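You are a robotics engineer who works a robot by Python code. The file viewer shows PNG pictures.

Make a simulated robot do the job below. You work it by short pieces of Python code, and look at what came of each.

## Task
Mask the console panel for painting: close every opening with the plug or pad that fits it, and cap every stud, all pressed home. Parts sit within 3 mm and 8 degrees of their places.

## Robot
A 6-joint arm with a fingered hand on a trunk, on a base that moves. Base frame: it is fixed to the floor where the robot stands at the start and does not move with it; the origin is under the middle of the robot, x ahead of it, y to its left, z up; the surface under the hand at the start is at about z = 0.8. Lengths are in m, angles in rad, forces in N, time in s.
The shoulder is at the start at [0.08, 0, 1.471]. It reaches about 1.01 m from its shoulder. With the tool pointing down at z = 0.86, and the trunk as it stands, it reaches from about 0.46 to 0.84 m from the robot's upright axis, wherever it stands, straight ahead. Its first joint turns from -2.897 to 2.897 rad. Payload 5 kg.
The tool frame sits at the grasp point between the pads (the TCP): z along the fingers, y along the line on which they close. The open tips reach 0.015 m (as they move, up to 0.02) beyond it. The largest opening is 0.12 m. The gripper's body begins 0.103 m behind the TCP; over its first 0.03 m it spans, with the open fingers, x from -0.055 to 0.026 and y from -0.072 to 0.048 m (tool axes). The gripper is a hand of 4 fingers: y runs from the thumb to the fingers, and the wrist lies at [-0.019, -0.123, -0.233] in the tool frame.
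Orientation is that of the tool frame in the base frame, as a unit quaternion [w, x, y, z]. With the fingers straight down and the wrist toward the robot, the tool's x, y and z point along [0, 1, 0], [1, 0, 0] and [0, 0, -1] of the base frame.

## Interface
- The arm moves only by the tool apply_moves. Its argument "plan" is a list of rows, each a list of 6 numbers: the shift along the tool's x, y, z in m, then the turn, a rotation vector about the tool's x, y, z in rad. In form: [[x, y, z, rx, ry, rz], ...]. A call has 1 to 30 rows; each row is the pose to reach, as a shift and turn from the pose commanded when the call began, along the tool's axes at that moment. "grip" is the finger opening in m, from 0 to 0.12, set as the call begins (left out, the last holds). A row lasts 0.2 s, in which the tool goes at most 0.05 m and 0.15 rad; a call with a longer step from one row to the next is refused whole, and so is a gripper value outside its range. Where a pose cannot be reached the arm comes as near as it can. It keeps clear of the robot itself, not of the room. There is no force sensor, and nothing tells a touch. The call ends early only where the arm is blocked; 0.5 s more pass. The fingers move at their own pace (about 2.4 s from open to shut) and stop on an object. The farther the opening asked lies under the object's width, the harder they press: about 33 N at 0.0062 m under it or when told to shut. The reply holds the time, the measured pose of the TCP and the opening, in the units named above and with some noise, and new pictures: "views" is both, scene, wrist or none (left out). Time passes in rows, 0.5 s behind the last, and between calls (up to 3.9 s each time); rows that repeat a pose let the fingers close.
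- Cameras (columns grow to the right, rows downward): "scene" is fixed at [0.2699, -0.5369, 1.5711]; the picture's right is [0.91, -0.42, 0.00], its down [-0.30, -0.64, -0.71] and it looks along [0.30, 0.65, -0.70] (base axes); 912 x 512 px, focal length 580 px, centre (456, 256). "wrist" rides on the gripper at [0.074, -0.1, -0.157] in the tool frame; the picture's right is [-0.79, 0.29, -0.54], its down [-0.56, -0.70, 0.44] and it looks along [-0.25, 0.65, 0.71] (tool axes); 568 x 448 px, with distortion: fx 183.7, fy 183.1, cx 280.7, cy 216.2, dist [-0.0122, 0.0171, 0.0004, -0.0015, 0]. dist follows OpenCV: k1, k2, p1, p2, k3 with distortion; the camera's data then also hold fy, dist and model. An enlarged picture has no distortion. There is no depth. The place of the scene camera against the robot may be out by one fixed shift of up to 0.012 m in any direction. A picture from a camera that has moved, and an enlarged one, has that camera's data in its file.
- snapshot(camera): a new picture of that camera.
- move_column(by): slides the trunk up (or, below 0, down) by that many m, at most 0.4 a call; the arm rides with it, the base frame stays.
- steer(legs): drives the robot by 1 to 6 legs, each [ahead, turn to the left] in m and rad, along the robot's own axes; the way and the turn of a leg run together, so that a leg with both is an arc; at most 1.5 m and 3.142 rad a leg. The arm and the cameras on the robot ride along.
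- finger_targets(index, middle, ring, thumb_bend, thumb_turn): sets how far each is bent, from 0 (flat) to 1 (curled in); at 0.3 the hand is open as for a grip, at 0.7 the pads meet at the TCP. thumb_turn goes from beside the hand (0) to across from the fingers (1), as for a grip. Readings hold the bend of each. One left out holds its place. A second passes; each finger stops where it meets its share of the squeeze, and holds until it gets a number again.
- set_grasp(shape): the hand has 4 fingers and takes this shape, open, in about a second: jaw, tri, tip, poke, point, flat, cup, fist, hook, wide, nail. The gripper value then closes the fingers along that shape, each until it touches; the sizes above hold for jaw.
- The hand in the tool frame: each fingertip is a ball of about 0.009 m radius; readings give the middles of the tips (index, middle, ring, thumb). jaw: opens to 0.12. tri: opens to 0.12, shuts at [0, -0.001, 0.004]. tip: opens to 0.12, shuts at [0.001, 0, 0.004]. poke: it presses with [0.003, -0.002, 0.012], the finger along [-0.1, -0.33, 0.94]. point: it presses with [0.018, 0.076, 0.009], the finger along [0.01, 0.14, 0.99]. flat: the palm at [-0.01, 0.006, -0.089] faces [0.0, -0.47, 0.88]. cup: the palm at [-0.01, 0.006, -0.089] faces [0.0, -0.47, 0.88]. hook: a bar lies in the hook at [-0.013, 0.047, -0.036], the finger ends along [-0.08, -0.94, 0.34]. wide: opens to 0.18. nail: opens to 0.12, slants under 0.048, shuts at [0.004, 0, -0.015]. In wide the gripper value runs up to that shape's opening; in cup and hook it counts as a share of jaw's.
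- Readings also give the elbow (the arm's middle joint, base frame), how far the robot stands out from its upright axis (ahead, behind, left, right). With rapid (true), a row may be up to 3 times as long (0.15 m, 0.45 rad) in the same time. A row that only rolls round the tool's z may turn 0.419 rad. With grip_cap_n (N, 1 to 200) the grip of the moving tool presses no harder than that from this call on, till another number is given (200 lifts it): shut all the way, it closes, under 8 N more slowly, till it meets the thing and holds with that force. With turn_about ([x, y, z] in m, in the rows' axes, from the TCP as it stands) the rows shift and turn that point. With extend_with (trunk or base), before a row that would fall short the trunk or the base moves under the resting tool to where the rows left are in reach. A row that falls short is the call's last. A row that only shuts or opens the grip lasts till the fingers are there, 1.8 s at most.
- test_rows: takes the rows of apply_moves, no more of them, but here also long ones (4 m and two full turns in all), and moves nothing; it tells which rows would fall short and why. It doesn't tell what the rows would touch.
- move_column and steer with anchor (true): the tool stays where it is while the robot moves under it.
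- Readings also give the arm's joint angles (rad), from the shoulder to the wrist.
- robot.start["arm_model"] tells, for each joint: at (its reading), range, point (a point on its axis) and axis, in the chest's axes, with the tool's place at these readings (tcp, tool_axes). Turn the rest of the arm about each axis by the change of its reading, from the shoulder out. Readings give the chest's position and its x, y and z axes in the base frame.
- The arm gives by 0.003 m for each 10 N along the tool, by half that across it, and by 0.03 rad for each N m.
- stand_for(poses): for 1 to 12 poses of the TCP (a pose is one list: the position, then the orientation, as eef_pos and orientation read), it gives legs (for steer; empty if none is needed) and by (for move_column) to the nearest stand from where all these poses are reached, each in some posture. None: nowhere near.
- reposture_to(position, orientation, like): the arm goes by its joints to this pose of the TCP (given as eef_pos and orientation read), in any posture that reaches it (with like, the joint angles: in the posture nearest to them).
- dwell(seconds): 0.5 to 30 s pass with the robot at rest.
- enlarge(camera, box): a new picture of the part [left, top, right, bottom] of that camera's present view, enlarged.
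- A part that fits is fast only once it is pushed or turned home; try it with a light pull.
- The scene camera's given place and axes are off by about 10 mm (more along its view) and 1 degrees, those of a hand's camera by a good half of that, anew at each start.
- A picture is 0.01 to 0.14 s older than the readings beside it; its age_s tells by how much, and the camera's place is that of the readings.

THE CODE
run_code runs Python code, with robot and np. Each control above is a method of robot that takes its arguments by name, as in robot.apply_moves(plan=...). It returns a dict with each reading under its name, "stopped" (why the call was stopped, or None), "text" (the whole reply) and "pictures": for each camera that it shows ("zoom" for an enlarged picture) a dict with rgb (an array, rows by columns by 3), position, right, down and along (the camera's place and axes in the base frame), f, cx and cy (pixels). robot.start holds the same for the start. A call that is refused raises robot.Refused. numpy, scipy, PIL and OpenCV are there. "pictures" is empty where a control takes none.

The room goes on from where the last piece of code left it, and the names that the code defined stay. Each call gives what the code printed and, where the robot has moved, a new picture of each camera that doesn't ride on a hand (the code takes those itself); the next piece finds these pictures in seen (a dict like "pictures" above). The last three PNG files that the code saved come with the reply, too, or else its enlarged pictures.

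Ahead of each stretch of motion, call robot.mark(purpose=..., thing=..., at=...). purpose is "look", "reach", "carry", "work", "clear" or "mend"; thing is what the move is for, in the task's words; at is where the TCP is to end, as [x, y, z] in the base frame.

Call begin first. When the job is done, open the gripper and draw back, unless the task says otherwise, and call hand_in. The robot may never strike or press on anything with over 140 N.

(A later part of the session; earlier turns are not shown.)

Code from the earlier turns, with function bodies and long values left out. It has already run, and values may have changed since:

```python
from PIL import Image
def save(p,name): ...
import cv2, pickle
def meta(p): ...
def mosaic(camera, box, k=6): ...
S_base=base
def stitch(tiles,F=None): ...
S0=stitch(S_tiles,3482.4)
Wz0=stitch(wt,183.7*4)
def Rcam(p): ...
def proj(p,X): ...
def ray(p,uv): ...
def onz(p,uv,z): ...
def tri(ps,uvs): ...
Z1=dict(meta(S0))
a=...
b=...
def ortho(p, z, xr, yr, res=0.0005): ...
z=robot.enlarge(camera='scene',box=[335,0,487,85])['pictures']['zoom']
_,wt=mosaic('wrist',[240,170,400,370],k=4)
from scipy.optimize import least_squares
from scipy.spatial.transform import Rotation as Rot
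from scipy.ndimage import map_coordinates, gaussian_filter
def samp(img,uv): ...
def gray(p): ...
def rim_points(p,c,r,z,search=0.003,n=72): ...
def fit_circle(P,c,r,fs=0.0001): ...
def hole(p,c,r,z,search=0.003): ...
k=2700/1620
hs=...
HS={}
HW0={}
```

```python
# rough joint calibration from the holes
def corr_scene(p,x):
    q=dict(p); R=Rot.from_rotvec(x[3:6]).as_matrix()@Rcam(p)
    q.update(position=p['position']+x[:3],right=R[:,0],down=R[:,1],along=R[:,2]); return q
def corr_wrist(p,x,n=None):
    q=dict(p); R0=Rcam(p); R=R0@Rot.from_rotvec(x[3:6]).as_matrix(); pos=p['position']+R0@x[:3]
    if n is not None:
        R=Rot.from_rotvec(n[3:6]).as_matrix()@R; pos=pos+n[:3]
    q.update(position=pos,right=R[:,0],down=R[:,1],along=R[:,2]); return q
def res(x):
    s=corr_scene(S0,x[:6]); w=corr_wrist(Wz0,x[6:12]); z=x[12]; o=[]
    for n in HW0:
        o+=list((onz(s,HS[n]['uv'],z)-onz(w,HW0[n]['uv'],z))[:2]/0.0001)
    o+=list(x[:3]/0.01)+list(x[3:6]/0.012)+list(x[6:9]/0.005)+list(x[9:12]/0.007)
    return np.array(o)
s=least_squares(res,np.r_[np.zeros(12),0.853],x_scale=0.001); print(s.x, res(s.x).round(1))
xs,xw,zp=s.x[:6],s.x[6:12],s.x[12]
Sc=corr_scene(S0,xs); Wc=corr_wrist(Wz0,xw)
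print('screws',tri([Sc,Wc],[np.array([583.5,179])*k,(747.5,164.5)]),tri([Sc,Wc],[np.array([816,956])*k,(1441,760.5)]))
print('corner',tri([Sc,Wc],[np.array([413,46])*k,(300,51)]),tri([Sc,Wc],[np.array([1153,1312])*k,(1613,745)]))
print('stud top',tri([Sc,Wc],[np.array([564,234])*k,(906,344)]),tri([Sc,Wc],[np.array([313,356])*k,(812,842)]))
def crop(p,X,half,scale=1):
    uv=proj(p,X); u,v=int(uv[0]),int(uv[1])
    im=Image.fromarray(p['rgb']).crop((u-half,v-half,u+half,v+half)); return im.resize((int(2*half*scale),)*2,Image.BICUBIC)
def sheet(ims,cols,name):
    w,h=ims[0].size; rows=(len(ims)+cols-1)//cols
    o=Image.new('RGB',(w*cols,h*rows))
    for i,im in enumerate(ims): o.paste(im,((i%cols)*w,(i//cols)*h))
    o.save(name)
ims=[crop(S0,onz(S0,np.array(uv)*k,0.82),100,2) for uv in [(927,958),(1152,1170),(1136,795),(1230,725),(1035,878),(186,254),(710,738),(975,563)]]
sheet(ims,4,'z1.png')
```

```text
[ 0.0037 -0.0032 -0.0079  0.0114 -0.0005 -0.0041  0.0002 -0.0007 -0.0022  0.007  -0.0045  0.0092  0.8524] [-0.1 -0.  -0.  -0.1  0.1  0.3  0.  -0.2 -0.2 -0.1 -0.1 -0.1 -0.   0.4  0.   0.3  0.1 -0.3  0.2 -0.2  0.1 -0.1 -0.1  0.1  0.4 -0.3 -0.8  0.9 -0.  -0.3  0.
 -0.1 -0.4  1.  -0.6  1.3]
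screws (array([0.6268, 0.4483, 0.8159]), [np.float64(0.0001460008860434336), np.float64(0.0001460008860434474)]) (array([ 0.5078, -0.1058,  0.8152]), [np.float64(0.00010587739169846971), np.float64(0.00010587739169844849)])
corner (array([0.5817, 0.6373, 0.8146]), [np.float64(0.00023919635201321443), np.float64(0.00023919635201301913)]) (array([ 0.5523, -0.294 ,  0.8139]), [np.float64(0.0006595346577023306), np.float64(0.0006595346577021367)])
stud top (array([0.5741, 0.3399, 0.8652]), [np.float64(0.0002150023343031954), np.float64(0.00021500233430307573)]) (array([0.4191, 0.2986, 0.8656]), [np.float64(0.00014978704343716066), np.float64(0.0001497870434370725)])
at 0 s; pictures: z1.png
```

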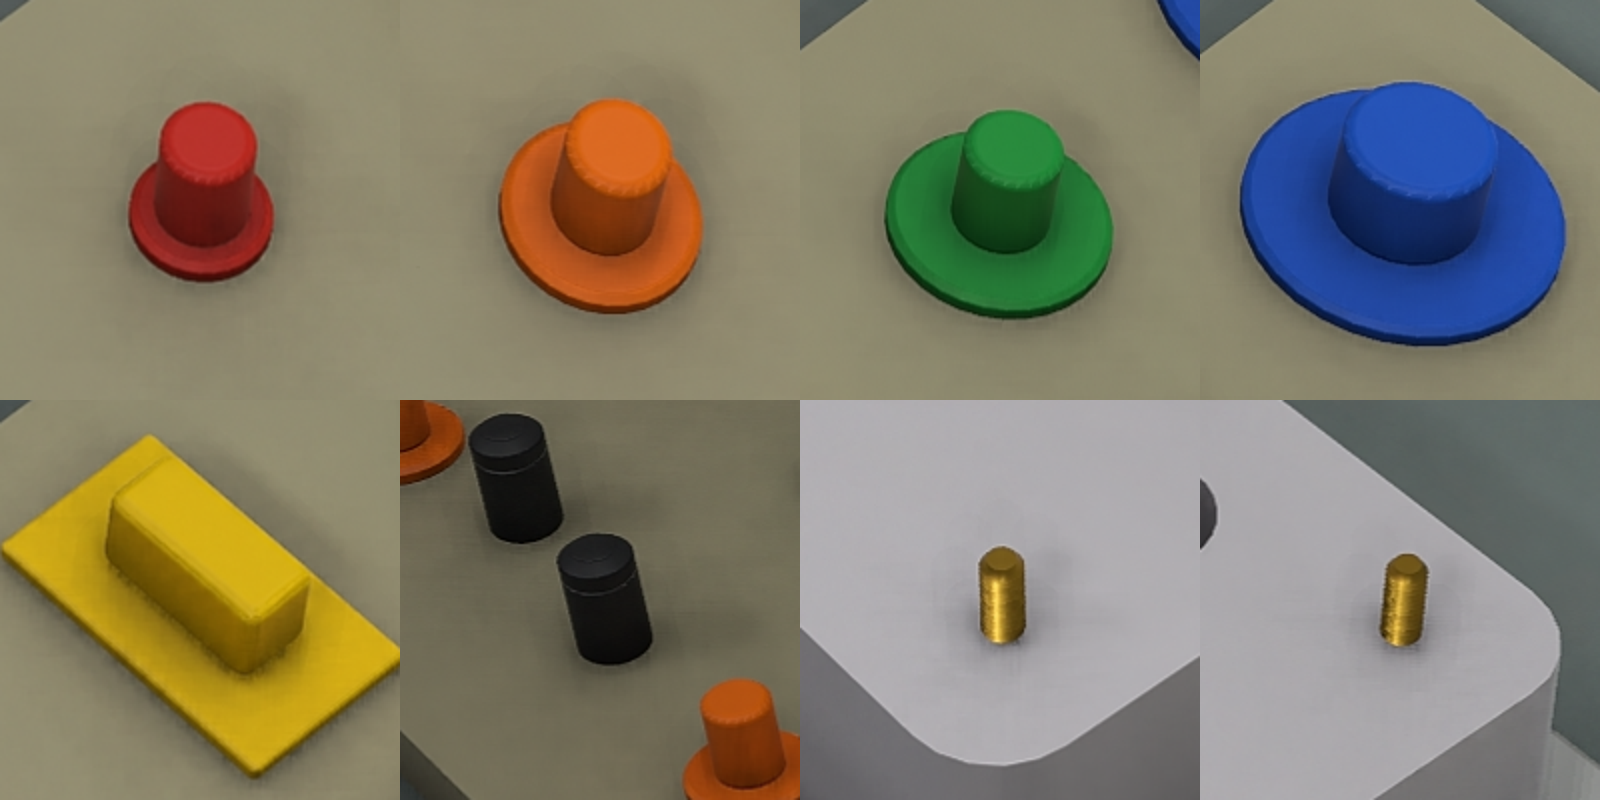

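```python
def circ(r,z,n=48):
    t=np.linspace(0,2*np.pi,n,endpoint=False); return np.stack([r*np.cos(t),r*np.sin(t),np.full(n,z)],1)
def cyl(r,z0,z1,b=0.0007,b0=0.0):
    L=[circ(r-b0,z0),circ(r,z0+b0),circ(r,z1-b),circ(r-0.3*b,z1-0.3*b),circ(r-b,z1)]
    return np.vstack(L)
def boxp(a,b,z0,z1,bv=0.0005):
    P=[]
    for sx in(-1,1):
        for sy in(-1,1):
            for (da,db,z) in [(0,bv,z0),(bv,0,z0),(.3*bv,.3*bv,z0),(0,bv,z1-bv),(bv,0,z1-bv),(bv,bv,z1),(.42*bv,.42*bv,z1-.42*bv)]:
                P.append([sx*(a-da),sy*(b-db),z])
    return np.array(P)
def cmask(rgb,kind):
    rgb=rgb.astype(np.float32); R,G,B=rgb[...,0],rgb[...,1],rgb[...,2]; mx=rgb.max(-1)+4
    if kind=='R': return ((R-G)/mx>0.45)&((R-B)/mx>0.4)
    if kind=='O': return ((R-B)/mx>0.55)&((R-G)/mx>0.27)
    if kind=='G': return ((G-R)/mx>0.38)&((G-B)/mx>0.25)
    if kind=='B': return ((B-R)/mx>0.4)&((B-G)/mx>0.25)
    if kind=='Y': return ((R-B)/mx>0.58)&((G-B)/mx>0.4)
    if kind=='S': return ((R-B)/mx>0.22)
    if kind=='K': return (mx<66)&((mx-4-rgb.min(-1))<14)
def hulls(p,solids):
    out=[]
    for P in solids:
        uv=proj(p,P); idx=cv2.convexHull(uv.astype(np.float32),returnPoints=False)[:,0]; out.append(uv[idx])
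    return out
def sd_poly(H,pts):
    e=np.roll(H,-1,0)-H; L=np.linalg.norm(e,axis=1); ok=L>1e-6; H=H[ok];e=e[ok]/L[ok,None]
    n=np.stack([e[:,1],-e[:,0]],1)
    if ((H-H.mean(0))*n).sum()<0: n=-n
    return (pts@n.T-(H*n).sum(1)).max(1)
def sd_union(Hs,pts): return np.min([sd_poly(H,pts) for H in Hs],0)
def outline(Hs,step=2.0):
    P=[];N=[]
    for i,H in enumerate(Hs):
        Hc=np.vstack([H,H[:1]]); s=np.r_[0,np.cumsum(np.linalg.norm(np.diff(Hc,axis=0),axis=1))]
        t=np.arange(0,s[-1],step); f=lambda t: np.stack([np.interp(t%s[-1],s,Hc[:,0]),np.interp(t%s[-1],s,Hc[:,1])],1)
        q=f(t); e=f(t+1)-f(t-1); e/=np.linalg.norm(e,axis=1)[:,None]; n=np.stack([e[:,1],-e[:,0]],1)
        if ((q-H.mean(0))*n).sum()<0: n=-n
        ok=np.ones(len(q),bool)
        for j,H2 in enumerate(Hs):
            if j!=i: ok&=sd_poly(H2,q)>1.5
        P.append(q[ok]);N.append(n[ok])
    return np.vstack(P),np.vstack(N)
def fimg(p):
    if 'fl' not in p: p['fl']=gaussian_filter(p['rgb'].astype(np.float32),(0.6,0.6,0))
    return p['fl']
def edges(p,solids,kind,w):
    q,n=outline(hulls(p,solids)); t=np.arange(-w-3,w+3.01,0.25)
    uv=q[:,None]+n[:,None]*t[None,:,None]; v=samp(fimg(p),uv); m=cmask(v,kind)
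    g=np.linalg.norm(gaussian_filter(v,(0,2,0),order=(0,1,0)),axis=-1); out=[]
    for i in range(len(q)):
        tr=[j for j in range(10,len(t)-11) if m[i,j] and not m[i,j+1] and m[i,j-8:j].all() and not m[i,j+1:j+10].any()]
        if not tr: continue
        j=min(tr,key=lambda j:abs(t[j]))
        if v[i,j+9].sum()<3: continue
        jj=j-7+np.argmax(g[i,j-7:j+8]); a=max(jj-4,0); ww=np.clip(g[i,a:jj+5]-0.6*g[i,jj],0,None)
        out.append(q[i]+n[i]*(t[a:jj+5]*ww).sum()/ww.sum())
    return np.array(out).reshape(-1,2)
def silfit(ps,model,x0,kind,ws=(0.004,0.002,0.001),prior=None,sc=None):
    x=np.array(x0,float)
    for w in ws:
        sol=model(x); c=sol[0].mean(0)
        pxm=[p['f']/((c-p['position'])@p['along']) for p in ps]
        E=[edges(p,sol,kind,max(2.5,w*k_)) for p,k_ in zip(ps,pxm)]
        def f(x):
            sol=model(x); o=[sd_union(hulls(p,sol),e)/k_*1000 for p,e,k_ in zip(ps,E,pxm) if len(e)]
            if prior is not None: o.append(prior(x))
            return np.concatenate(o)
        s=least_squares(f,x,loss='cauchy',f_scale=max(0.12,w*150),x_scale=0.001 if sc is None else sc,diff_step=None); x=s.x
    r=f(x)
    return x,dict(E=E,n=[len(e) for e in E],mad=np.median(np.abs(r)),J=s.jac)
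def overlay(p,solids,E=None,half=100,scale=2,extra=()):
    c=proj(p,np.vstack(solids).mean(0)); u,v=int(c[0])-half,int(c[1])-half
    im=np.array(Image.fromarray(p['rgb']).crop((u,v,u+2*half,v+2*half)).resize((int(2*half*scale),)*2,Image.BICUBIC))
    q,_=outline(hulls(p,solids),3)
    for a in q: cv2.circle(im,tuple(np.round((a-[u,v])*scale-0.5).astype(int).tolist()),1,(255,255,255),-1)
    if E is not None:
        for a in E[::2]: cv2.circle(im,tuple(np.round((a-[u,v])*scale-0.5).astype(int).tolist()),1,(0,255,255),-1)
    for P in extra:
        for a in proj(p,P): cv2.circle(im,tuple(np.round((a-[u,v])*scale-0.5).astype(int).tolist()),1,(255,0,255),-1)
    return Image.fromarray(im)
zt=0.8145
parts0={'rA':('R',(927,962)),'rB':('R',(1034,1063)),'oA':('O',(1151,1174)),'oB':('O',(1361,986)),'gA':('G',(1135,802)),'gB':('G',(1244,890)),'bA':('B',(1230,730)),
'rC':('R',(327,260)),'rD':('R',(219,165)),'oC':('O',(231,306)),'oD':('O',(124,206)),'gC':('G',(272,212)),'bB':('B',(309,127))}
RF={'R':.009,'O':.0115,'G':.015,'B':.022}; RK={'R':.006,'O':.006,'G':.006,'B':.0105}
ims=[]
for n,(kd,uv) in parts0.items():
    c=onz(Sc,np.array(uv)*k,zt+0.001)
    model=lambda x:[cyl(x[2],zt,zt+0.002,0.0005)+[x[0],x[1],0],cyl(x[3],zt,zt+x[4],0.001)+[x[0],x[1],0]]
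    x,i=silfit([Sc],model,[c[0],c[1],RF[kd],RK[kd],0.016],kd); print(n,x,i['n'],round(i['mad'],3)); ims.append(overlay(Sc,model(x),i['E'][0],100,1.6))
sheet(ims,5,'z1.png')
```

```text
rA [ 0.5481 -0.1284  0.0091  0.006   0.0176] [128] 0.025
rB [ 0.5643 -0.1885  0.0091  0.006   0.0176] [132] 0.018
oA [ 0.5804 -0.2486  0.0116  0.0061  0.0175] [161] 0.021
oB [ 0.7045 -0.2152  0.0116  0.006   0.0176] [154] 0.024
gA [ 0.6722 -0.0949  0.0151  0.0068  0.0173] [168] 0.026
gB [ 0.6883 -0.1551  0.0151  0.0068  0.0173] [175] 0.026
bA [ 0.7342 -0.0782  0.0221  0.0105  0.0174] [225] 0.03
rC [0.4624 0.4372 0.0091 0.006  0.0177] [96] 0.026
rD [0.43   0.5575 0.009  0.0059 0.0177] [93] 0.029
oC [0.4003 0.4205 0.0116 0.0059 0.0177] [113] 0.033
oD [0.3679 0.5409 0.0116 0.0059 0.0177] [109] 0.04
gC [0.4462 0.4975 0.0151 0.0066 0.0177] [128] 0.04
bB [0.4921 0.5743 0.0221 0.0104 0.0177] [162] 0.047
at 0 s; pictures: z1.png
```

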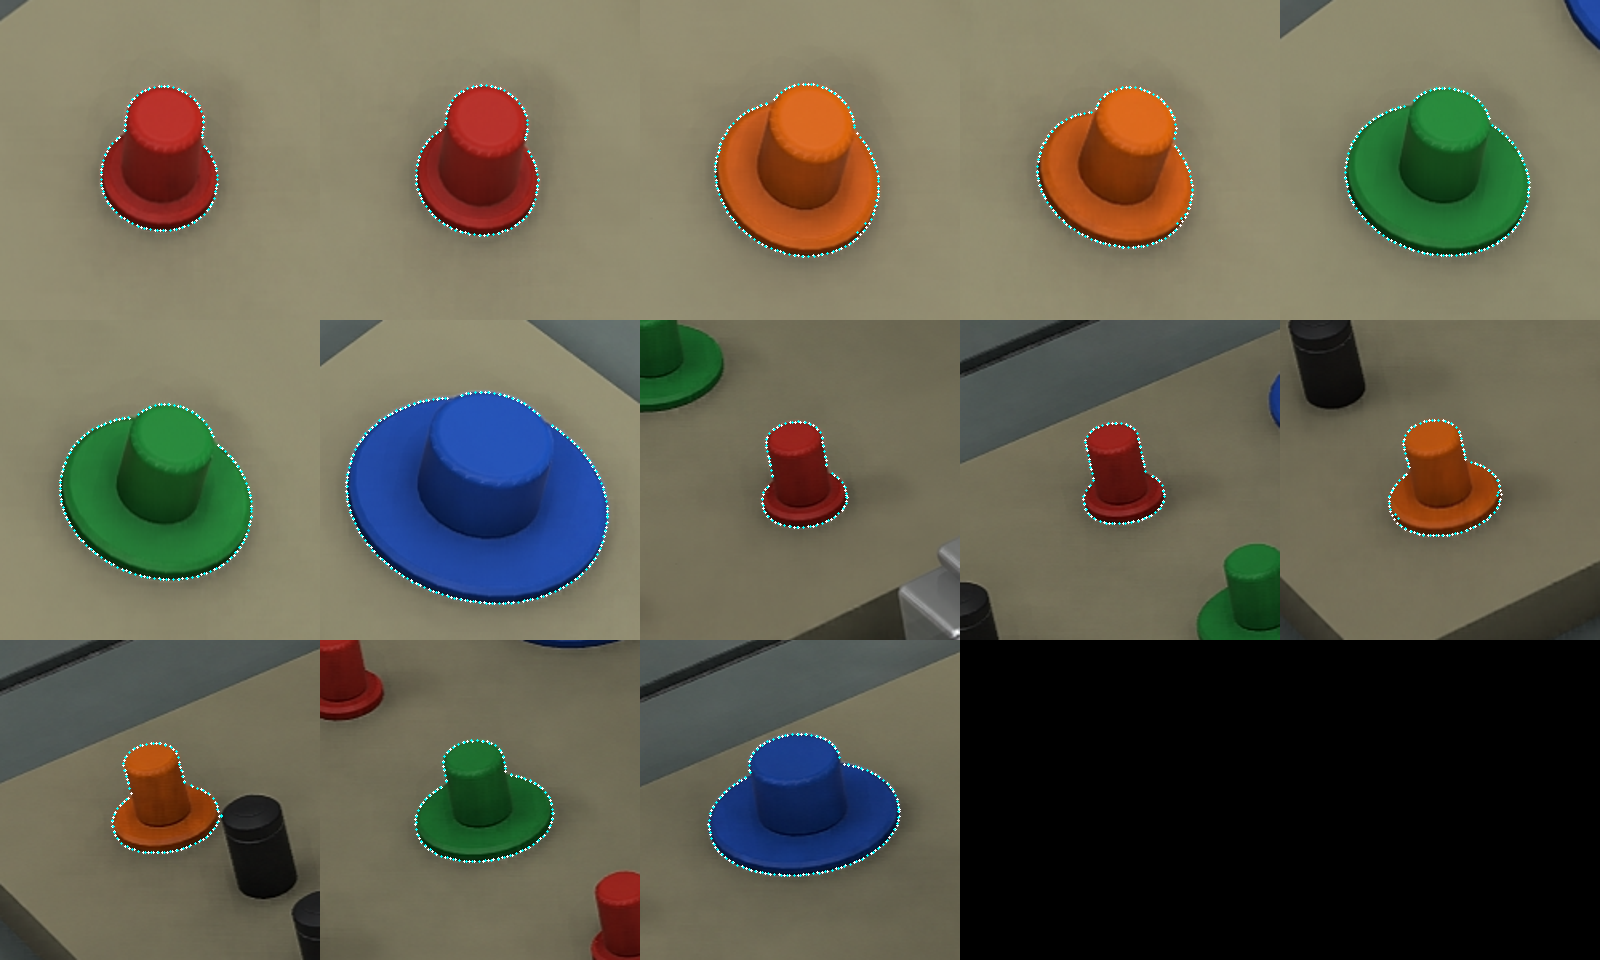

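```python
RK={'R':.006,'O':.006,'G':.0066,'B':.01045}; HK=0.0178
def Rz(a): return Rot.from_rotvec([0,0,a]).as_matrix()
P0={}
for n,(kd,uv) in parts0.items():
    c=onz(Sc,np.array(uv)*k,zt+0.001)
    model=lambda x:[cyl(RF[kd],zt,zt+0.002,0.0005)+[x[0],x[1],0],cyl(RK[kd],zt,zt+HK,0.001)+[x[0],x[1],0]]
    x,i=silfit([Sc],model,[c[0],c[1]],kd); P0[n]=dict(kind=kd,xy=x,E=i['E'][0])
ims=[]
for n,uv in {'yA':(1035,879),'yB':(1141,973),'yC':(1261,1077)}.items():
    c=onz(Sc,np.array(uv)*k,zt+0.001)
    model=lambda x:[boxp(x[3],x[4],zt,zt+0.002)@Rz(x[2]).T+[x[0],x[1],0],boxp(x[5],x[6],zt,zt+x[7],0.0012)@Rz(x[2]).T+[x[0],x[1],0]]
    x,i=silfit([Sc],model,[c[0],c[1],0.262,0.0135,0.024,0.006,0.015,0.0178],'Y',prior=lambda x:[(x[7]-0.0178)*3000],sc=[.001,.001,.05,.001,.001,.001,.001,.001]); print(n,x,np.degrees(x[2]),i['n'],round(i['mad'],3)); ims.append(overlay(Sc,model(x),i['E'][0],110,1.8))
    P0[n]=dict(kind='Y',xy=x[:2],yaw=x[2],E=i['E'][0])
for n,uv in {'kA':(188,264),'kB':(162,228),'kC':(396,150),'kD':(462,144)}.items():
    c=onz(Sc,np.array(uv)*k,zt)
    model=lambda x:[cyl(x[2],zt,zt+x[3],0.001)+[x[0],x[1],0]]
    x,i=silfit([Sc],model,[c[0],c[1],0.007,0.02],'K'); print(n,x,i['n'],round(i['mad'],3)); ims.append(overlay(Sc,model(x),i['E'][0],55,3.6))
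    P0[n]=dict(kind='K',xy=x[:2],E=i['E'][0])
ST0={}
for n,uv in {'S1':(315,376),'S2':(565,253),'S3':(711,747),'S4':(975,573)}.items():
    c=onz(Sc,np.array(uv)*k,zp)
    model=lambda x:[cyl(x[2],zp,zp+x[3],0.001)+[x[0],x[1],0]]
    x,i=silfit([Sc],model,[c[0],c[1],0.003,0.014],'S',ws=(0.002,0.001,0.001)); print(n,x,i['n'],round(i['mad'],3)); ims.append(overlay(Sc,model(x),i['E'][0],55,3.6))
    ST0[n]=dict(xy=x[:2],E=i['E'][0])
sheet(ims,4,'z1.png')
def slot(p,x,z,search=(0.003,0.001)):
    # x=(cx,cy,yaw,a,b): half length a along yaw
    g=gray(p); x=np.array(x,float)
    for se in search:
        R=Rz(x[2])[:2,:2]; P=[]
        ts=np.arange(-se,se,0.00005)
        for ax,(h,o) in enumerate([(x[3],x[4]),(x[4],x[3])]):
            for sg in(-1,1):
                for s_ in np.arange(-o+0.002,o-0.002,0.001):
                    loc=np.zeros((len(ts),2)); loc[:,ax]=sg*(h+ts); loc[:,1-ax]=s_
                    Xw=np.c_[loc@R.T+x[:2],np.full(len(ts),z)]
                    d=gaussian_filter(samp(g,proj(p,Xw)),3,order=1); d[:4]=0; d[-4:]=0; m=d.max()
                    if m<0.15: continue
                    idx=[j for j in range(4,len(ts)-4) if d[j]>=d[j-1] and d[j]>d[j+1] and d[j]>0.45*m]
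                    if not idx: continue
                    j=idx[-1]; a_=max(j-6,0); w=np.clip(d[a_:j+7]-0.5*d[j],0,None); P.append((Xw[a_:j+7]*w[:,None]).sum(0)/w.sum())
        P=np.array(P)
        if len(P)<20: return None
        def f(x):
            l=(P[:,:2]-x[:2])@Rz(x[2])[:2,:2]; return np.maximum(np.abs(l[:,0])-x[3],np.abs(l[:,1])-x[4])
        x=least_squares(f,x,loss='cauchy',f_scale=0.0002,x_scale=[.001,.001,.05,.001,.001]).x
    e=f(x); ok=np.abs(e)<0.0003
    return dict(c=x[:2],x=x,n=ok.sum(),N=len(P),sd=e[ok].std(),uv=proj(p,[x[0],x[1],z]),rim=proj(p,P[ok]))
for n,uv in {'Y1':(520.5,339),'Y2':(726,415),'Y3':(803,590)}.items():
    c=onz(Sc,np.array(uv)*k,zp); h=slot(Sc,[c[0],c[1],0.262,0.021,0.011],zp); HS[n]=h; print(n,h['x'],np.degrees(h['x'][2]),h['n'],h['N'],h['sd'])
```

```text
yA [ 0.6103 -0.1111  0.2633  0.0141  0.0227  0.0048  0.015   0.0178] 15.086965636199158 [211] 0.017
yB [ 0.6257 -0.1705  0.2627  0.0141  0.0227  0.005   0.015   0.0178] 15.049169926146565 [223] 0.011
yC [ 0.6427 -0.2315  0.263   0.0141  0.0228  0.005   0.0156  0.0178] 15.069433344405955 [235] 0.013
kA [0.3887 0.4682 0.0064 0.0193] [93] 0.026
kB [0.3832 0.5093 0.0065 0.0193] [91] 0.031
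kC [0.5334 0.526  0.0064 0.0193] [87] 0.026
kD [0.5727 0.514  0.0064 0.0193] [87] 0.034
S1 [0.419  0.2983 0.0029 0.0131] [56] 0.032
S2 [0.5742 0.3401 0.0029 0.0132] [54] 0.037
S3 [ 0.5025 -0.0124  0.0029  0.013 ] [62] 0.03
S4 [0.6578 0.0294 0.0029 0.0131] [60] 0.025
Y1 [0.5254 0.2805 0.2628 0.0201 0.011 ] 15.055121846424306 112 112 3.652402347344514e-05
Y2 [0.5984 0.1795 0.2624 0.02   0.0111] 15.035449251770432 112 112 3.161663294823749e-05
Y3 [0.5801 0.0539 0.2627 0.0201 0.0111] 15.05067223371248 112 112 2.3666955697589165e-05
at 0 s; pictures: z1.png
```

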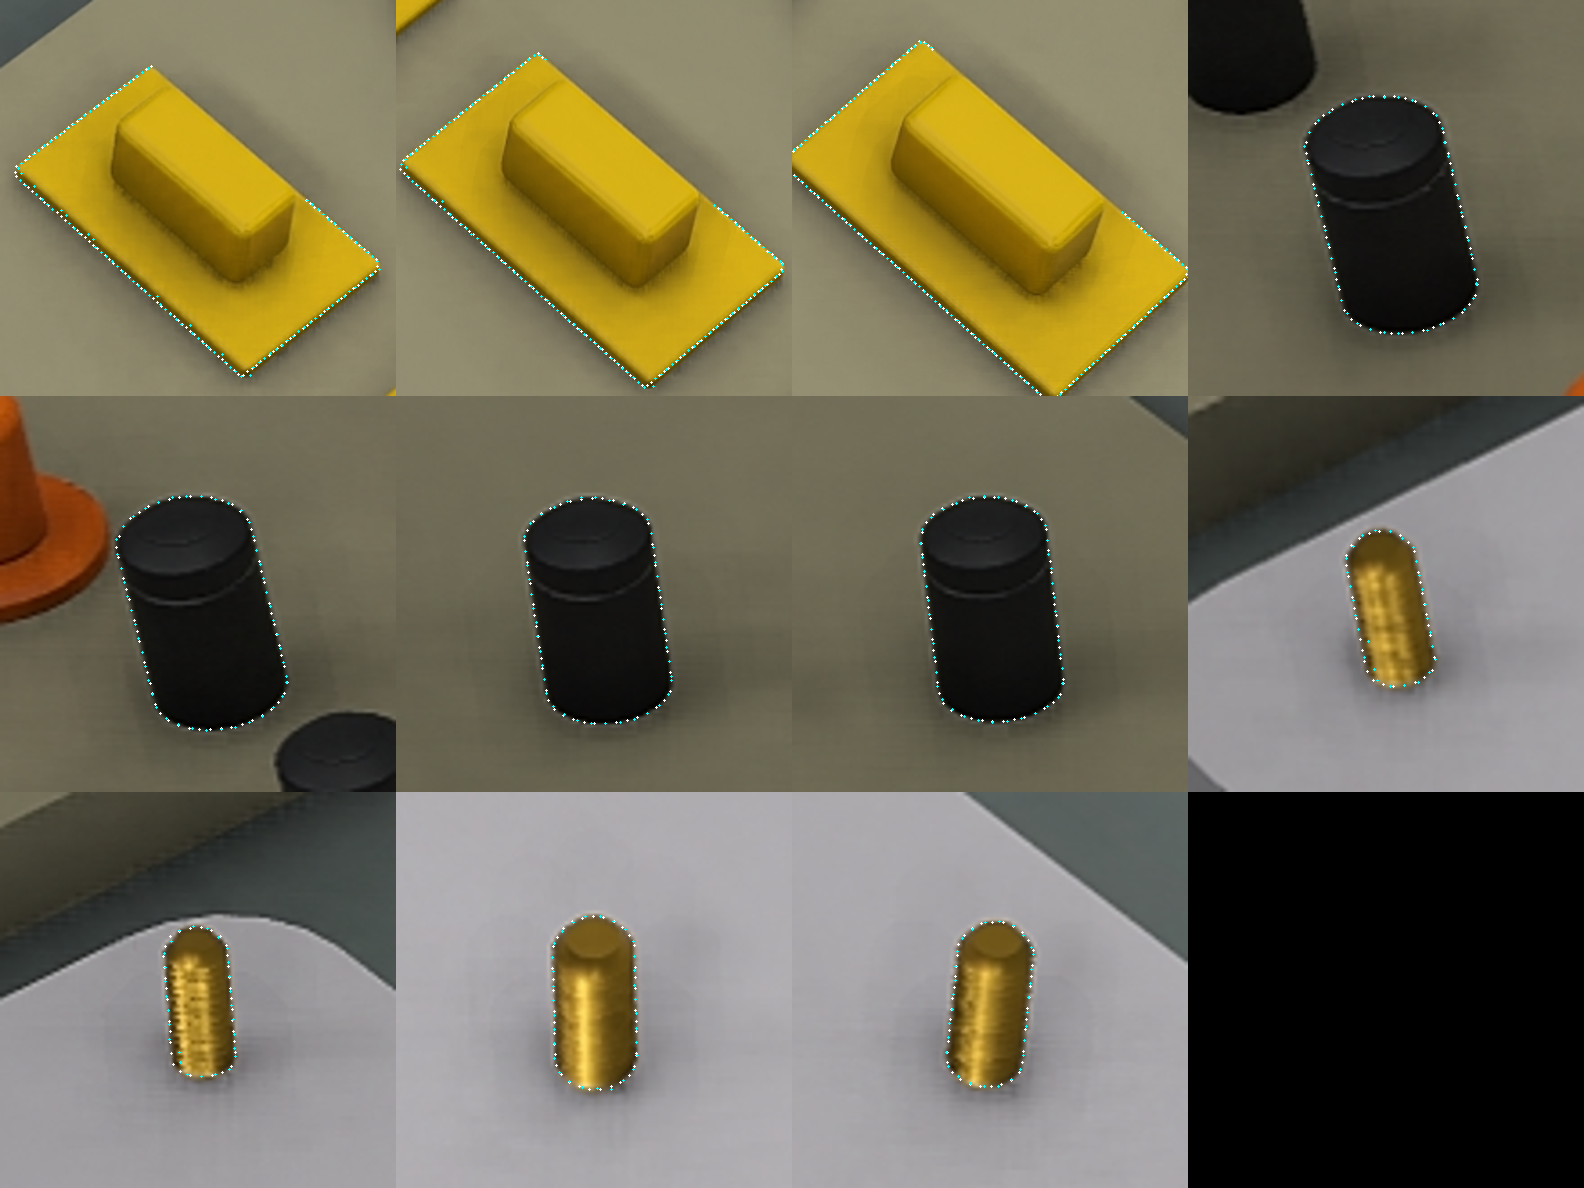

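```python
am=robot.start['arm_model']; AT=np.array(am['at']); RNG=np.array(am['range']); PT=np.array(am['point']); AX=np.array(am['axis'])
CH=np.array([0,0.0005,1.4712]); ACT=[0,1,3,4,5,6]
def fk(q,full=False):
    R=np.eye(3); t=np.zeros(3); pts=[]
    for j in range(7):
        pts.append(R@PT[j]+t+CH)
        if j==2: continue
        Rj=Rot.from_rotvec(AX[j]/np.linalg.norm(AX[j])*(q[j]-AT[j])).as_matrix(); tj=PT[j]-Rj@PT[j]
        t=R@tj+t; R=R@Rj
    p=R@np.array(am['tcp'])+t+CH; Rt=R@np.array(am['tool_axes']).T
    return (p,Rt,np.array(pts)) if full else (p,Rt)
R0=np.array([[0,1,0],[1,0,0],[0,0,-1.]])
def Rt(yaw): return Rz(yaw)@R0
def ik(p,R,q0):
    def f(x):
        q=np.zeros(7); q[ACT]=x; pp,RR=fk(q); return np.r_[pp-p,0.2*Rot.from_matrix(RR@R.T).as_rotvec()]
    s=least_squares(f,np.clip(np.array(q0)[ACT],RNG[ACT,0]+1e-4,RNG[ACT,1]-1e-4),bounds=(RNG[ACT,0],RNG[ACT,1]))
    q=np.zeros(7); q[ACT]=s.x; return q,np.linalg.norm(s.fun)
def marg(q): return np.min(np.minimum(q-RNG[:,0],RNG[:,1]-q)[ACT])
HP={n:onz(Sc,h['uv'],zp)[:2] for n,h in HS.items()}; HP.update({n:s['xy'] for n,s in ST0.items()})
yaws=[-75,-45,-15,0,15,30,45,60,75,105]
print('     ',yaws)
for n,p in [(n,np.r_[v['xy'],0.83]) for n,v in P0.items()]+[(n,np.r_[v,0.868]) for n,v in HP.items()]:
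    o=[]
    q0,_=ik(p,Rt(0),AT)
    for y in yaws:
        q=q0
        for s_ in (0.5,1): q,e=ik(p,Rt(np.radians(y)*s_),q)
        o.append('%5.2f'%marg(q) if e<0.001 else '  -- ')
    print(n,p[:2].round(3),' '.join(o),q0.round(2))
```

```text
[-75, -45, -15, 0, 15, 30, 45, 60, 75, 105]
rA [ 0.548 -0.128]  0.54  0.84  0.84  0.87  0.81  0.67  0.54  0.41  0.30  0.14 [ 0.41 -0.01  0.    1.69  0.27 -1.09 -0.46]
rB [ 0.564 -0.189]  0.63  0.90  0.94  0.90  0.78  0.65  0.53  0.41  0.32  0.24 [ 0.52  0.09  0.    1.58  0.34 -1.11 -0.59]
oA [ 0.58  -0.249]  0.71  0.95  0.97  0.89  0.78  0.66  0.55  0.46  0.42   --  [ 0.62  0.21  0.    1.42  0.4  -1.11 -0.7 ]
oB [ 0.704 -0.215]  0.81  1.03  1.07  1.00  0.87  0.66   --    --    --    --  [ 0.44  0.47  0.    1.04  0.32 -0.93 -0.56]
gA [ 0.672 -0.095]  0.61  0.87  1.03  1.02  0.95  0.85  0.74  0.65  0.49   --  [ 0.24  0.26  0.    1.35  0.17 -0.99 -0.29]
gB [ 0.688 -0.155]  0.70  0.95  1.07  1.04  0.96  0.87  0.75  0.38   --    --  [ 0.35  0.35  0.    1.22  0.25 -0.97 -0.42]
bA [ 0.734 -0.078]  0.65  0.94  1.10  1.07  0.99  0.85  0.62   --    --    --  [ 0.18  0.42  0.    1.11  0.14 -0.9  -0.23]
rC [0.462 0.437]   --   0.38  0.60  0.73  0.87  0.97  1.01  0.99  0.92  0.70 [-1.01  0.28  0.    1.32 -0.56 -1.27  1.09]
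rD [0.43  0.557]   --    --   0.56  0.79  0.90  1.01  1.09  1.09  1.03  0.72 [-1.17  0.57  0.    0.86 -0.63 -1.22  1.33]
oC [0.4  0.42]  0.14  0.25  0.50  0.64  0.79  0.91  0.95  0.97  0.89  0.65 [-1.11  0.16  0.    1.48 -0.58 -1.36  1.15]
oD [0.368 0.541]   --    --   0.55  0.66  0.79  0.92  1.01  1.05  1.02  0.85 [-1.26  0.44  0.    1.07 -0.63 -1.34  1.36]
gC [0.446 0.497]   --   0.28  0.62  0.74  0.87  0.98  1.04  1.05  0.99  0.80 [-1.1   0.41  0.    1.13 -0.6  -1.27  1.2 ]
bB [0.492 0.574]   --    --    --   0.38  0.67  0.79  0.83  0.80  0.68   --  [-1.09  0.8   0.    0.42 -0.68 -1.01  1.4 ]
yA [ 0.61  -0.111]  0.55  0.84  0.99  0.96  0.87  0.76  0.63  0.52  0.42  0.36 [ 0.31  0.12  0.    1.54  0.21 -1.05 -0.36]
yB [ 0.626 -0.171]  0.64  0.90  1.01  0.96  0.86  0.75  0.63  0.54  0.48   --  [ 0.42  0.21  0.    1.42  0.29 -1.05 -0.49]
yC [ 0.643 -0.231]  0.74  0.97  1.03  0.97  0.88  0.77  0.68  0.41   --    --  [ 0.52  0.32  0.    1.26  0.36 -1.03 -0.62]
kA [0.389 0.468]   --   0.30  0.50  0.64  0.78  0.90  0.98  1.00  0.94  0.73 [-1.18  0.27  0.    1.34 -0.6  -1.37  1.23]
kB [0.383 0.509]   --   0.40  0.53  0.65  0.79  0.91  1.00  1.03  0.99  0.79 [-1.22  0.37  0.    1.19 -0.62 -1.35  1.29]
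kC [0.533 0.526]   --    --   0.17  0.65  0.82  0.90  0.91  0.85  0.73   --  [-0.99  0.66  0.    0.69 -0.62 -1.05  1.22]
kD [0.573 0.514]   --    --    --   0.52  0.71  0.79  0.78  0.70  0.50   --  [-0.93  0.74  0.    0.55 -0.63 -0.96  1.21]
G1 [0.464 0.263]   --   0.23  0.54  0.69  0.68  0.68  0.70  0.73  0.61  0.34 [-0.75 -0.05  0.    1.85 -0.44 -1.32  0.76]
O1 [0.497 0.22 ]  0.04  0.30  0.61  0.71  0.69  0.70  0.73  0.68  0.55  0.29 [-0.6  -0.06  0.    1.85 -0.36 -1.26  0.61]
R1 [0.448 0.214]   --   0.24  0.57  0.61  0.58  0.59  0.62  0.67  0.54  0.26 [-0.67 -0.16  0.    1.96 -0.4  -1.28  0.68]
O2 [0.466 0.167]  0.02  0.31  0.62  0.59  0.57  0.59  0.63  0.62  0.48  0.20 [-0.51 -0.19  0.    1.98 -0.32 -1.23  0.53]
R2 [0.488 0.125]  0.08  0.38  0.62  0.59  0.59  0.61  0.66  0.56  0.42  0.15 [-0.35 -0.18  0.    1.98 -0.23 -1.19  0.37]
R3 [0.485 0.074]  0.13  0.45  0.57  0.55  0.56  0.60  0.64  0.49  0.34  0.09 [-0.19 -0.22  0.    2.01 -0.12 -1.15  0.2 ]
O3 [0.531 0.094]  0.16  0.46  0.68  0.66  0.67  0.71  0.67  0.53  0.40  0.15 [-0.22 -0.1   0.    1.9  -0.14 -1.17  0.24]
O4 [0.525 0.04 ]  0.21  0.52  0.64  0.63  0.65  0.70  0.60  0.46  0.33  0.09 [-0.06 -0.14  0.    1.93 -0.04 -1.15  0.07]
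G2 [0.541 0.164]  0.13  0.40  0.70  0.74  0.74  0.76  0.75  0.63  0.49  0.25 [-0.4  -0.03  0.    1.82 -0.26 -1.2   0.42]
B2 [0.586 0.119]  0.22  0.49  0.76  0.82  0.83  0.82  0.72  0.60  0.47  0.25 [-0.25  0.04  0.    1.74 -0.17 -1.16  0.27]
G3 [0.635 0.067]  0.32  0.59  0.83  0.88  0.88  0.81  0.71  0.59  0.47  0.30 [-0.11  0.14  0.    1.63 -0.07 -1.12  0.12]
R4 [0.585 0.284]  0.22  0.41  0.68  0.80  0.88  0.90  0.87  0.78  0.68  0.46 [-0.61  0.21  0.    1.53 -0.37 -1.21  0.64]
B1 [0.558 0.226]  0.14  0.38  0.67  0.79  0.84  0.86  0.81  0.70  0.58  0.34 [-0.53  0.08  0.    1.7  -0.33 -1.22  0.55]
Y1 [0.525 0.28 ]  0.09  0.32  0.60  0.73  0.83  0.84  0.84  0.75  0.64  0.39 [-0.68  0.09  0.    1.69 -0.41 -1.27  0.7 ]
Y2 [0.598 0.179]  0.21  0.46  0.73  0.83  0.88  0.86  0.78  0.67  0.55  0.34 [-0.38  0.12  0.    1.65 -0.25 -1.17  0.41]
Y3 [0.58  0.054]  0.25  0.55  0.78  0.77  0.79  0.76  0.65  0.52  0.39  0.17 [-0.09 -0.    0.    1.79 -0.06 -1.15  0.1 ]
S1 [0.419 0.298]   --   0.16  0.46  0.62  0.66  0.64  0.65  0.69  0.66  0.39 [-0.91 -0.06  0.    1.86 -0.5  -1.39  0.9 ]
S2 [0.574 0.34 ]  0.28  0.41  0.65  0.78  0.87  0.92  0.91  0.84  0.74  0.54 [-0.71  0.28  0.    1.44 -0.43 -1.23  0.76]
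S3 [ 0.503 -0.012]  0.26  0.59  0.58  0.58  0.62  0.67  0.53  0.38  0.24  0.01 [ 0.11 -0.19  0.    1.98  0.07 -1.15 -0.11]
S4 [0.658 0.029]  0.38  0.64  0.86  0.90  0.88  0.81  0.70  0.59  0.48  0.35 [-0.02  0.19  0.    1.56 -0.01 -1.1   0.02]
at 0 s; pictures: none, as the robot has not moved
```

```python
def q2R(q): return Rot.from_quat([q[1],q[2],q[3],q[0]]).as_matrix()
CMD=dict(p=np.array([0.5994,0.389,1.098]),R=Rt(0)); LOG=[]; LAST={}
YAW=np.radians(15.05)
def rows_for(poses):
    out=[]
    for p,R in poses:
        out.append([float(v) for v in np.r_[CMD['R'].T@(np.asarray(p)-CMD['p']),Rot.from_matrix(CMD['R'].T@R).as_rotvec()]])
    return out
def rec(r,tag=''):
    LAST.clear(); LAST.update(r); p=np.array(r['eef_pos']); R=q2R(r['orientation'])
    LOG.append(dict(cmd_p=CMD['p'].copy(),cmd_R=CMD['R'].copy(),p=p,R=R,w=r['gripper_width'],tips=np.array(r['fingertips']),q=np.array(r['joint angles']),ch=np.array(r['chest position']),t=r['clock'],tag=tag))
    print(f"[{tag}] t={r['clock']} p={p} d={((p-CMD['p'])*1000).round(1)} dR={np.degrees(Rot.from_matrix(R@CMD['R'].T).as_rotvec()).round(2)} w={r['gripper_width']} stop={r['stopped']}")
def go(poses,tag='',**kw):
    r=robot.apply_moves(plan=rows_for(poses),**kw)
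    CMD['p']=np.array(poses[-1][0],float); CMD['R']=poses[-1][1].copy(); rec(r,tag)
    if r['stopped']: print(r['text']); raise RuntimeError('stopped')
    return r
def path(pts,R1=None,vmax=0.046,acc=0.016,rad=0.03,v0=0.004,v1=0.004,wmax=0.14,turn=(0.0,1.0)):
    pts=[CMD['p'].copy()]+[np.array(p,float) for p in pts]; Ra=CMD['R']; R1=Ra if R1 is None else R1
    D=[pts[0]]
    for i in range(1,len(pts)-1):
        a,b,c=pts[i-1:i+2]; la=np.linalg.norm(b-a); lc=np.linalg.norm(c-b)
        ra=min(rad,la*(0.5 if i>1 else 0.999)); rc=min(rad,lc*(0.5 if i<len(pts)-2 else 0.999))
        A=b+(a-b)/la*ra; C=b+(c-b)/lc*rc
        for t in np.linspace(0,1,15): D.append((1-t)**2*A+2*t*(1-t)*b+t*t*C)
    D.append(pts[-1]); D=np.array(D); s=np.r_[0,np.cumsum(np.linalg.norm(np.diff(D,axis=0),axis=1))]; L=s[-1]
    rv=Rot.from_matrix(R1@Ra.T).as_rotvec(); ang=np.linalg.norm(rv)
    def ph(u):
        u=np.clip((u/L-turn[0])/(turn[1]-turn[0]),0,1); return 0.5*u+0.5*(3*u*u-2*u**3)
    ss=np.linspace(0,L,400); v=np.minimum(vmax,np.minimum(np.sqrt(v0**2+2*acc*ss),np.sqrt(v1**2+2*acc*(L-ss))))
    if ang>1e-4: v=np.minimum(v,wmax/(ang*np.gradient(ph(ss),ss)+1e-9))
    T=np.r_[0,np.cumsum(np.diff(ss)/(0.5*(v[1:]+v[:-1])))]; n=max(1,int(np.ceil(T[-1])))
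    su=np.interp(np.arange(1,n+1)/n*T[-1],T,ss)
    return [(np.array([np.interp(u,s,D[:,j]) for j in range(3)]),Rot.from_rotvec(rv*ph(u)).as_matrix()@Ra) for u in su]
tgt=np.r_[P0['gC']['xy'],0.88]
robot.mark(purpose='reach',thing='green plug',at=tgt.tolist())
r=robot.set_grasp(shape='tri'); rec(r,'tri'); print(r['text'])
ps=path([tgt+[0.0,0,0.05],tgt],Rt(YAW),rad=0.06)
print(len(ps)); print(robot.test_rows(plan=rows_for(ps))['text'])
```

```text
[tri] t=0.9 p=[0.5995 0.3883 1.0981] d=[ 0.1 -0.7  0.1] dR=[ 0.08 -0.08  0.  ] w=0.1185 stop=None
clock: 0.9
eef_pos: [0.5995, 0.3883, 1.0981]
orientation: [0.0, 0.707, 0.707, 0.001]
gripper_width: 0.1185
shape: tri
bend: [0.31, 0.3, 0.94, 0.3, 0.97]
fingertips: [[0.0113, 0.0682, 0.0035], [-0.0123, 0.0684, 0.0045], [-0.0333, -0.0078, -0.0629], [-0.0005, -0.0701, 0.0017]]
joint angles: [-0.75, 0.571, 0.0, 1.674, -0.429, -1.726, 0.571]
elbow: [0.2631, 0.1716, 1.1499]
trunk travel left (down, up): [-0.75, 0.09]
robot x, y, heading: [0.0005, 0.003, -0.0]
stands out: [0.691, 0.296, 0.481, 0.338]
chest position: [-0.0001, 0.0005, 1.4712]
chest axes: [[1.0, 0.0, 0.0], [0.0, 1.0, -0.0001], [0.0, 0.0001, 1.0]]
9
every row is in reach
fingertips at the last pose, as now bent (base frame): [[0.509, 0.526, 0.876], [0.516, 0.504, 0.875], [0.447, 0.464, 0.943], [0.378, 0.48, 0.878]]
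at 1 s; pictures: scene
```

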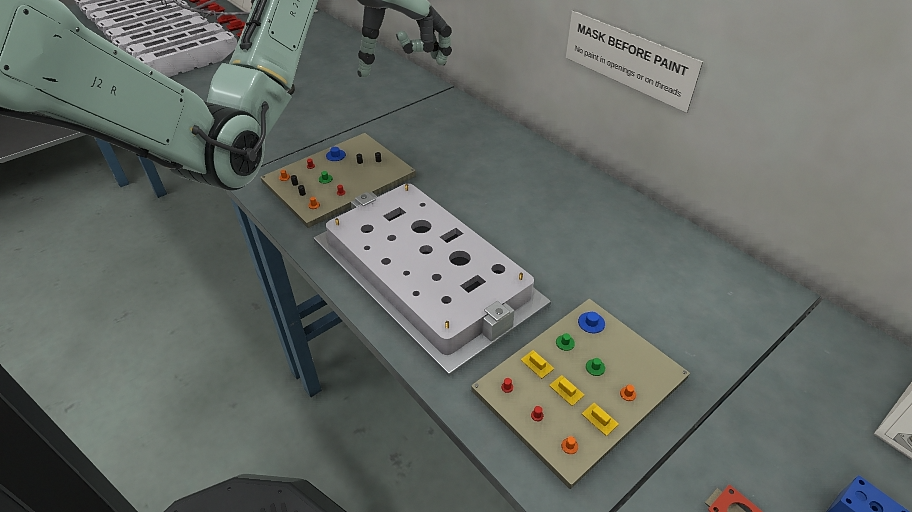

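```python
r=go(ps,'hover gC',grip=0.028); print(r['fingertips'],r['joint angles'],r['chest position'])
def wrist_all(box=[0,130,568,448],k=4):
    b,t=mosaic('wrist',box,k=k); w=stitch(t,183.7*k); w['log']=len(LOG)-1; return w
def scene_at(X,half=(76,42)):
    uv=proj(corr_scene(S_base,xs),X); z=robot.enlarge(camera='scene',box=[uv[0]-76,uv[1]-42.67,uv[0]+76,uv[1]+42.67])['pictures']['zoom']; z['log']=len(LOG)-1; return z
Wz1=wrist_all(); save(Wz1,'w1.png'); print(meta(Wz1))
z=scene_at(CMD['p']+[0,0,-0.015]); save(z,'z1.png')
```

```text
[hover gC] t=3.2 p=[0.4456 0.5003 0.88  ] d=[-0.6  3.   0. ] dR=[-0.16 -0.02 -0.1 ] w=0.0273 stop=None
[[0.0114, 0.0202, 0.0039], [-0.012, 0.021, 0.004], [-0.0329, -0.0093, -0.0665], [0.0012, -0.0208, 0.0023]] [-1.061, 0.342, 0.0, 1.375, -0.469, -1.271, 0.836] [-0.0003, 0.0005, 1.4712]
{'position': array([0.3307, 0.5469, 1.0363]), 'right': array([ 0.4817, -0.6881,  0.5427]), 'down': array([-0.5333, -0.7216, -0.4415]), 'along': array([ 0.6954, -0.0768, -0.7145]), 'f': 734.8, 'cx': 1092.6095394287274, 'cy': 347.11225274725274, 'age_s': 0.042, 'log': 1}
at 3 s; pictures: scene, z1.png
```

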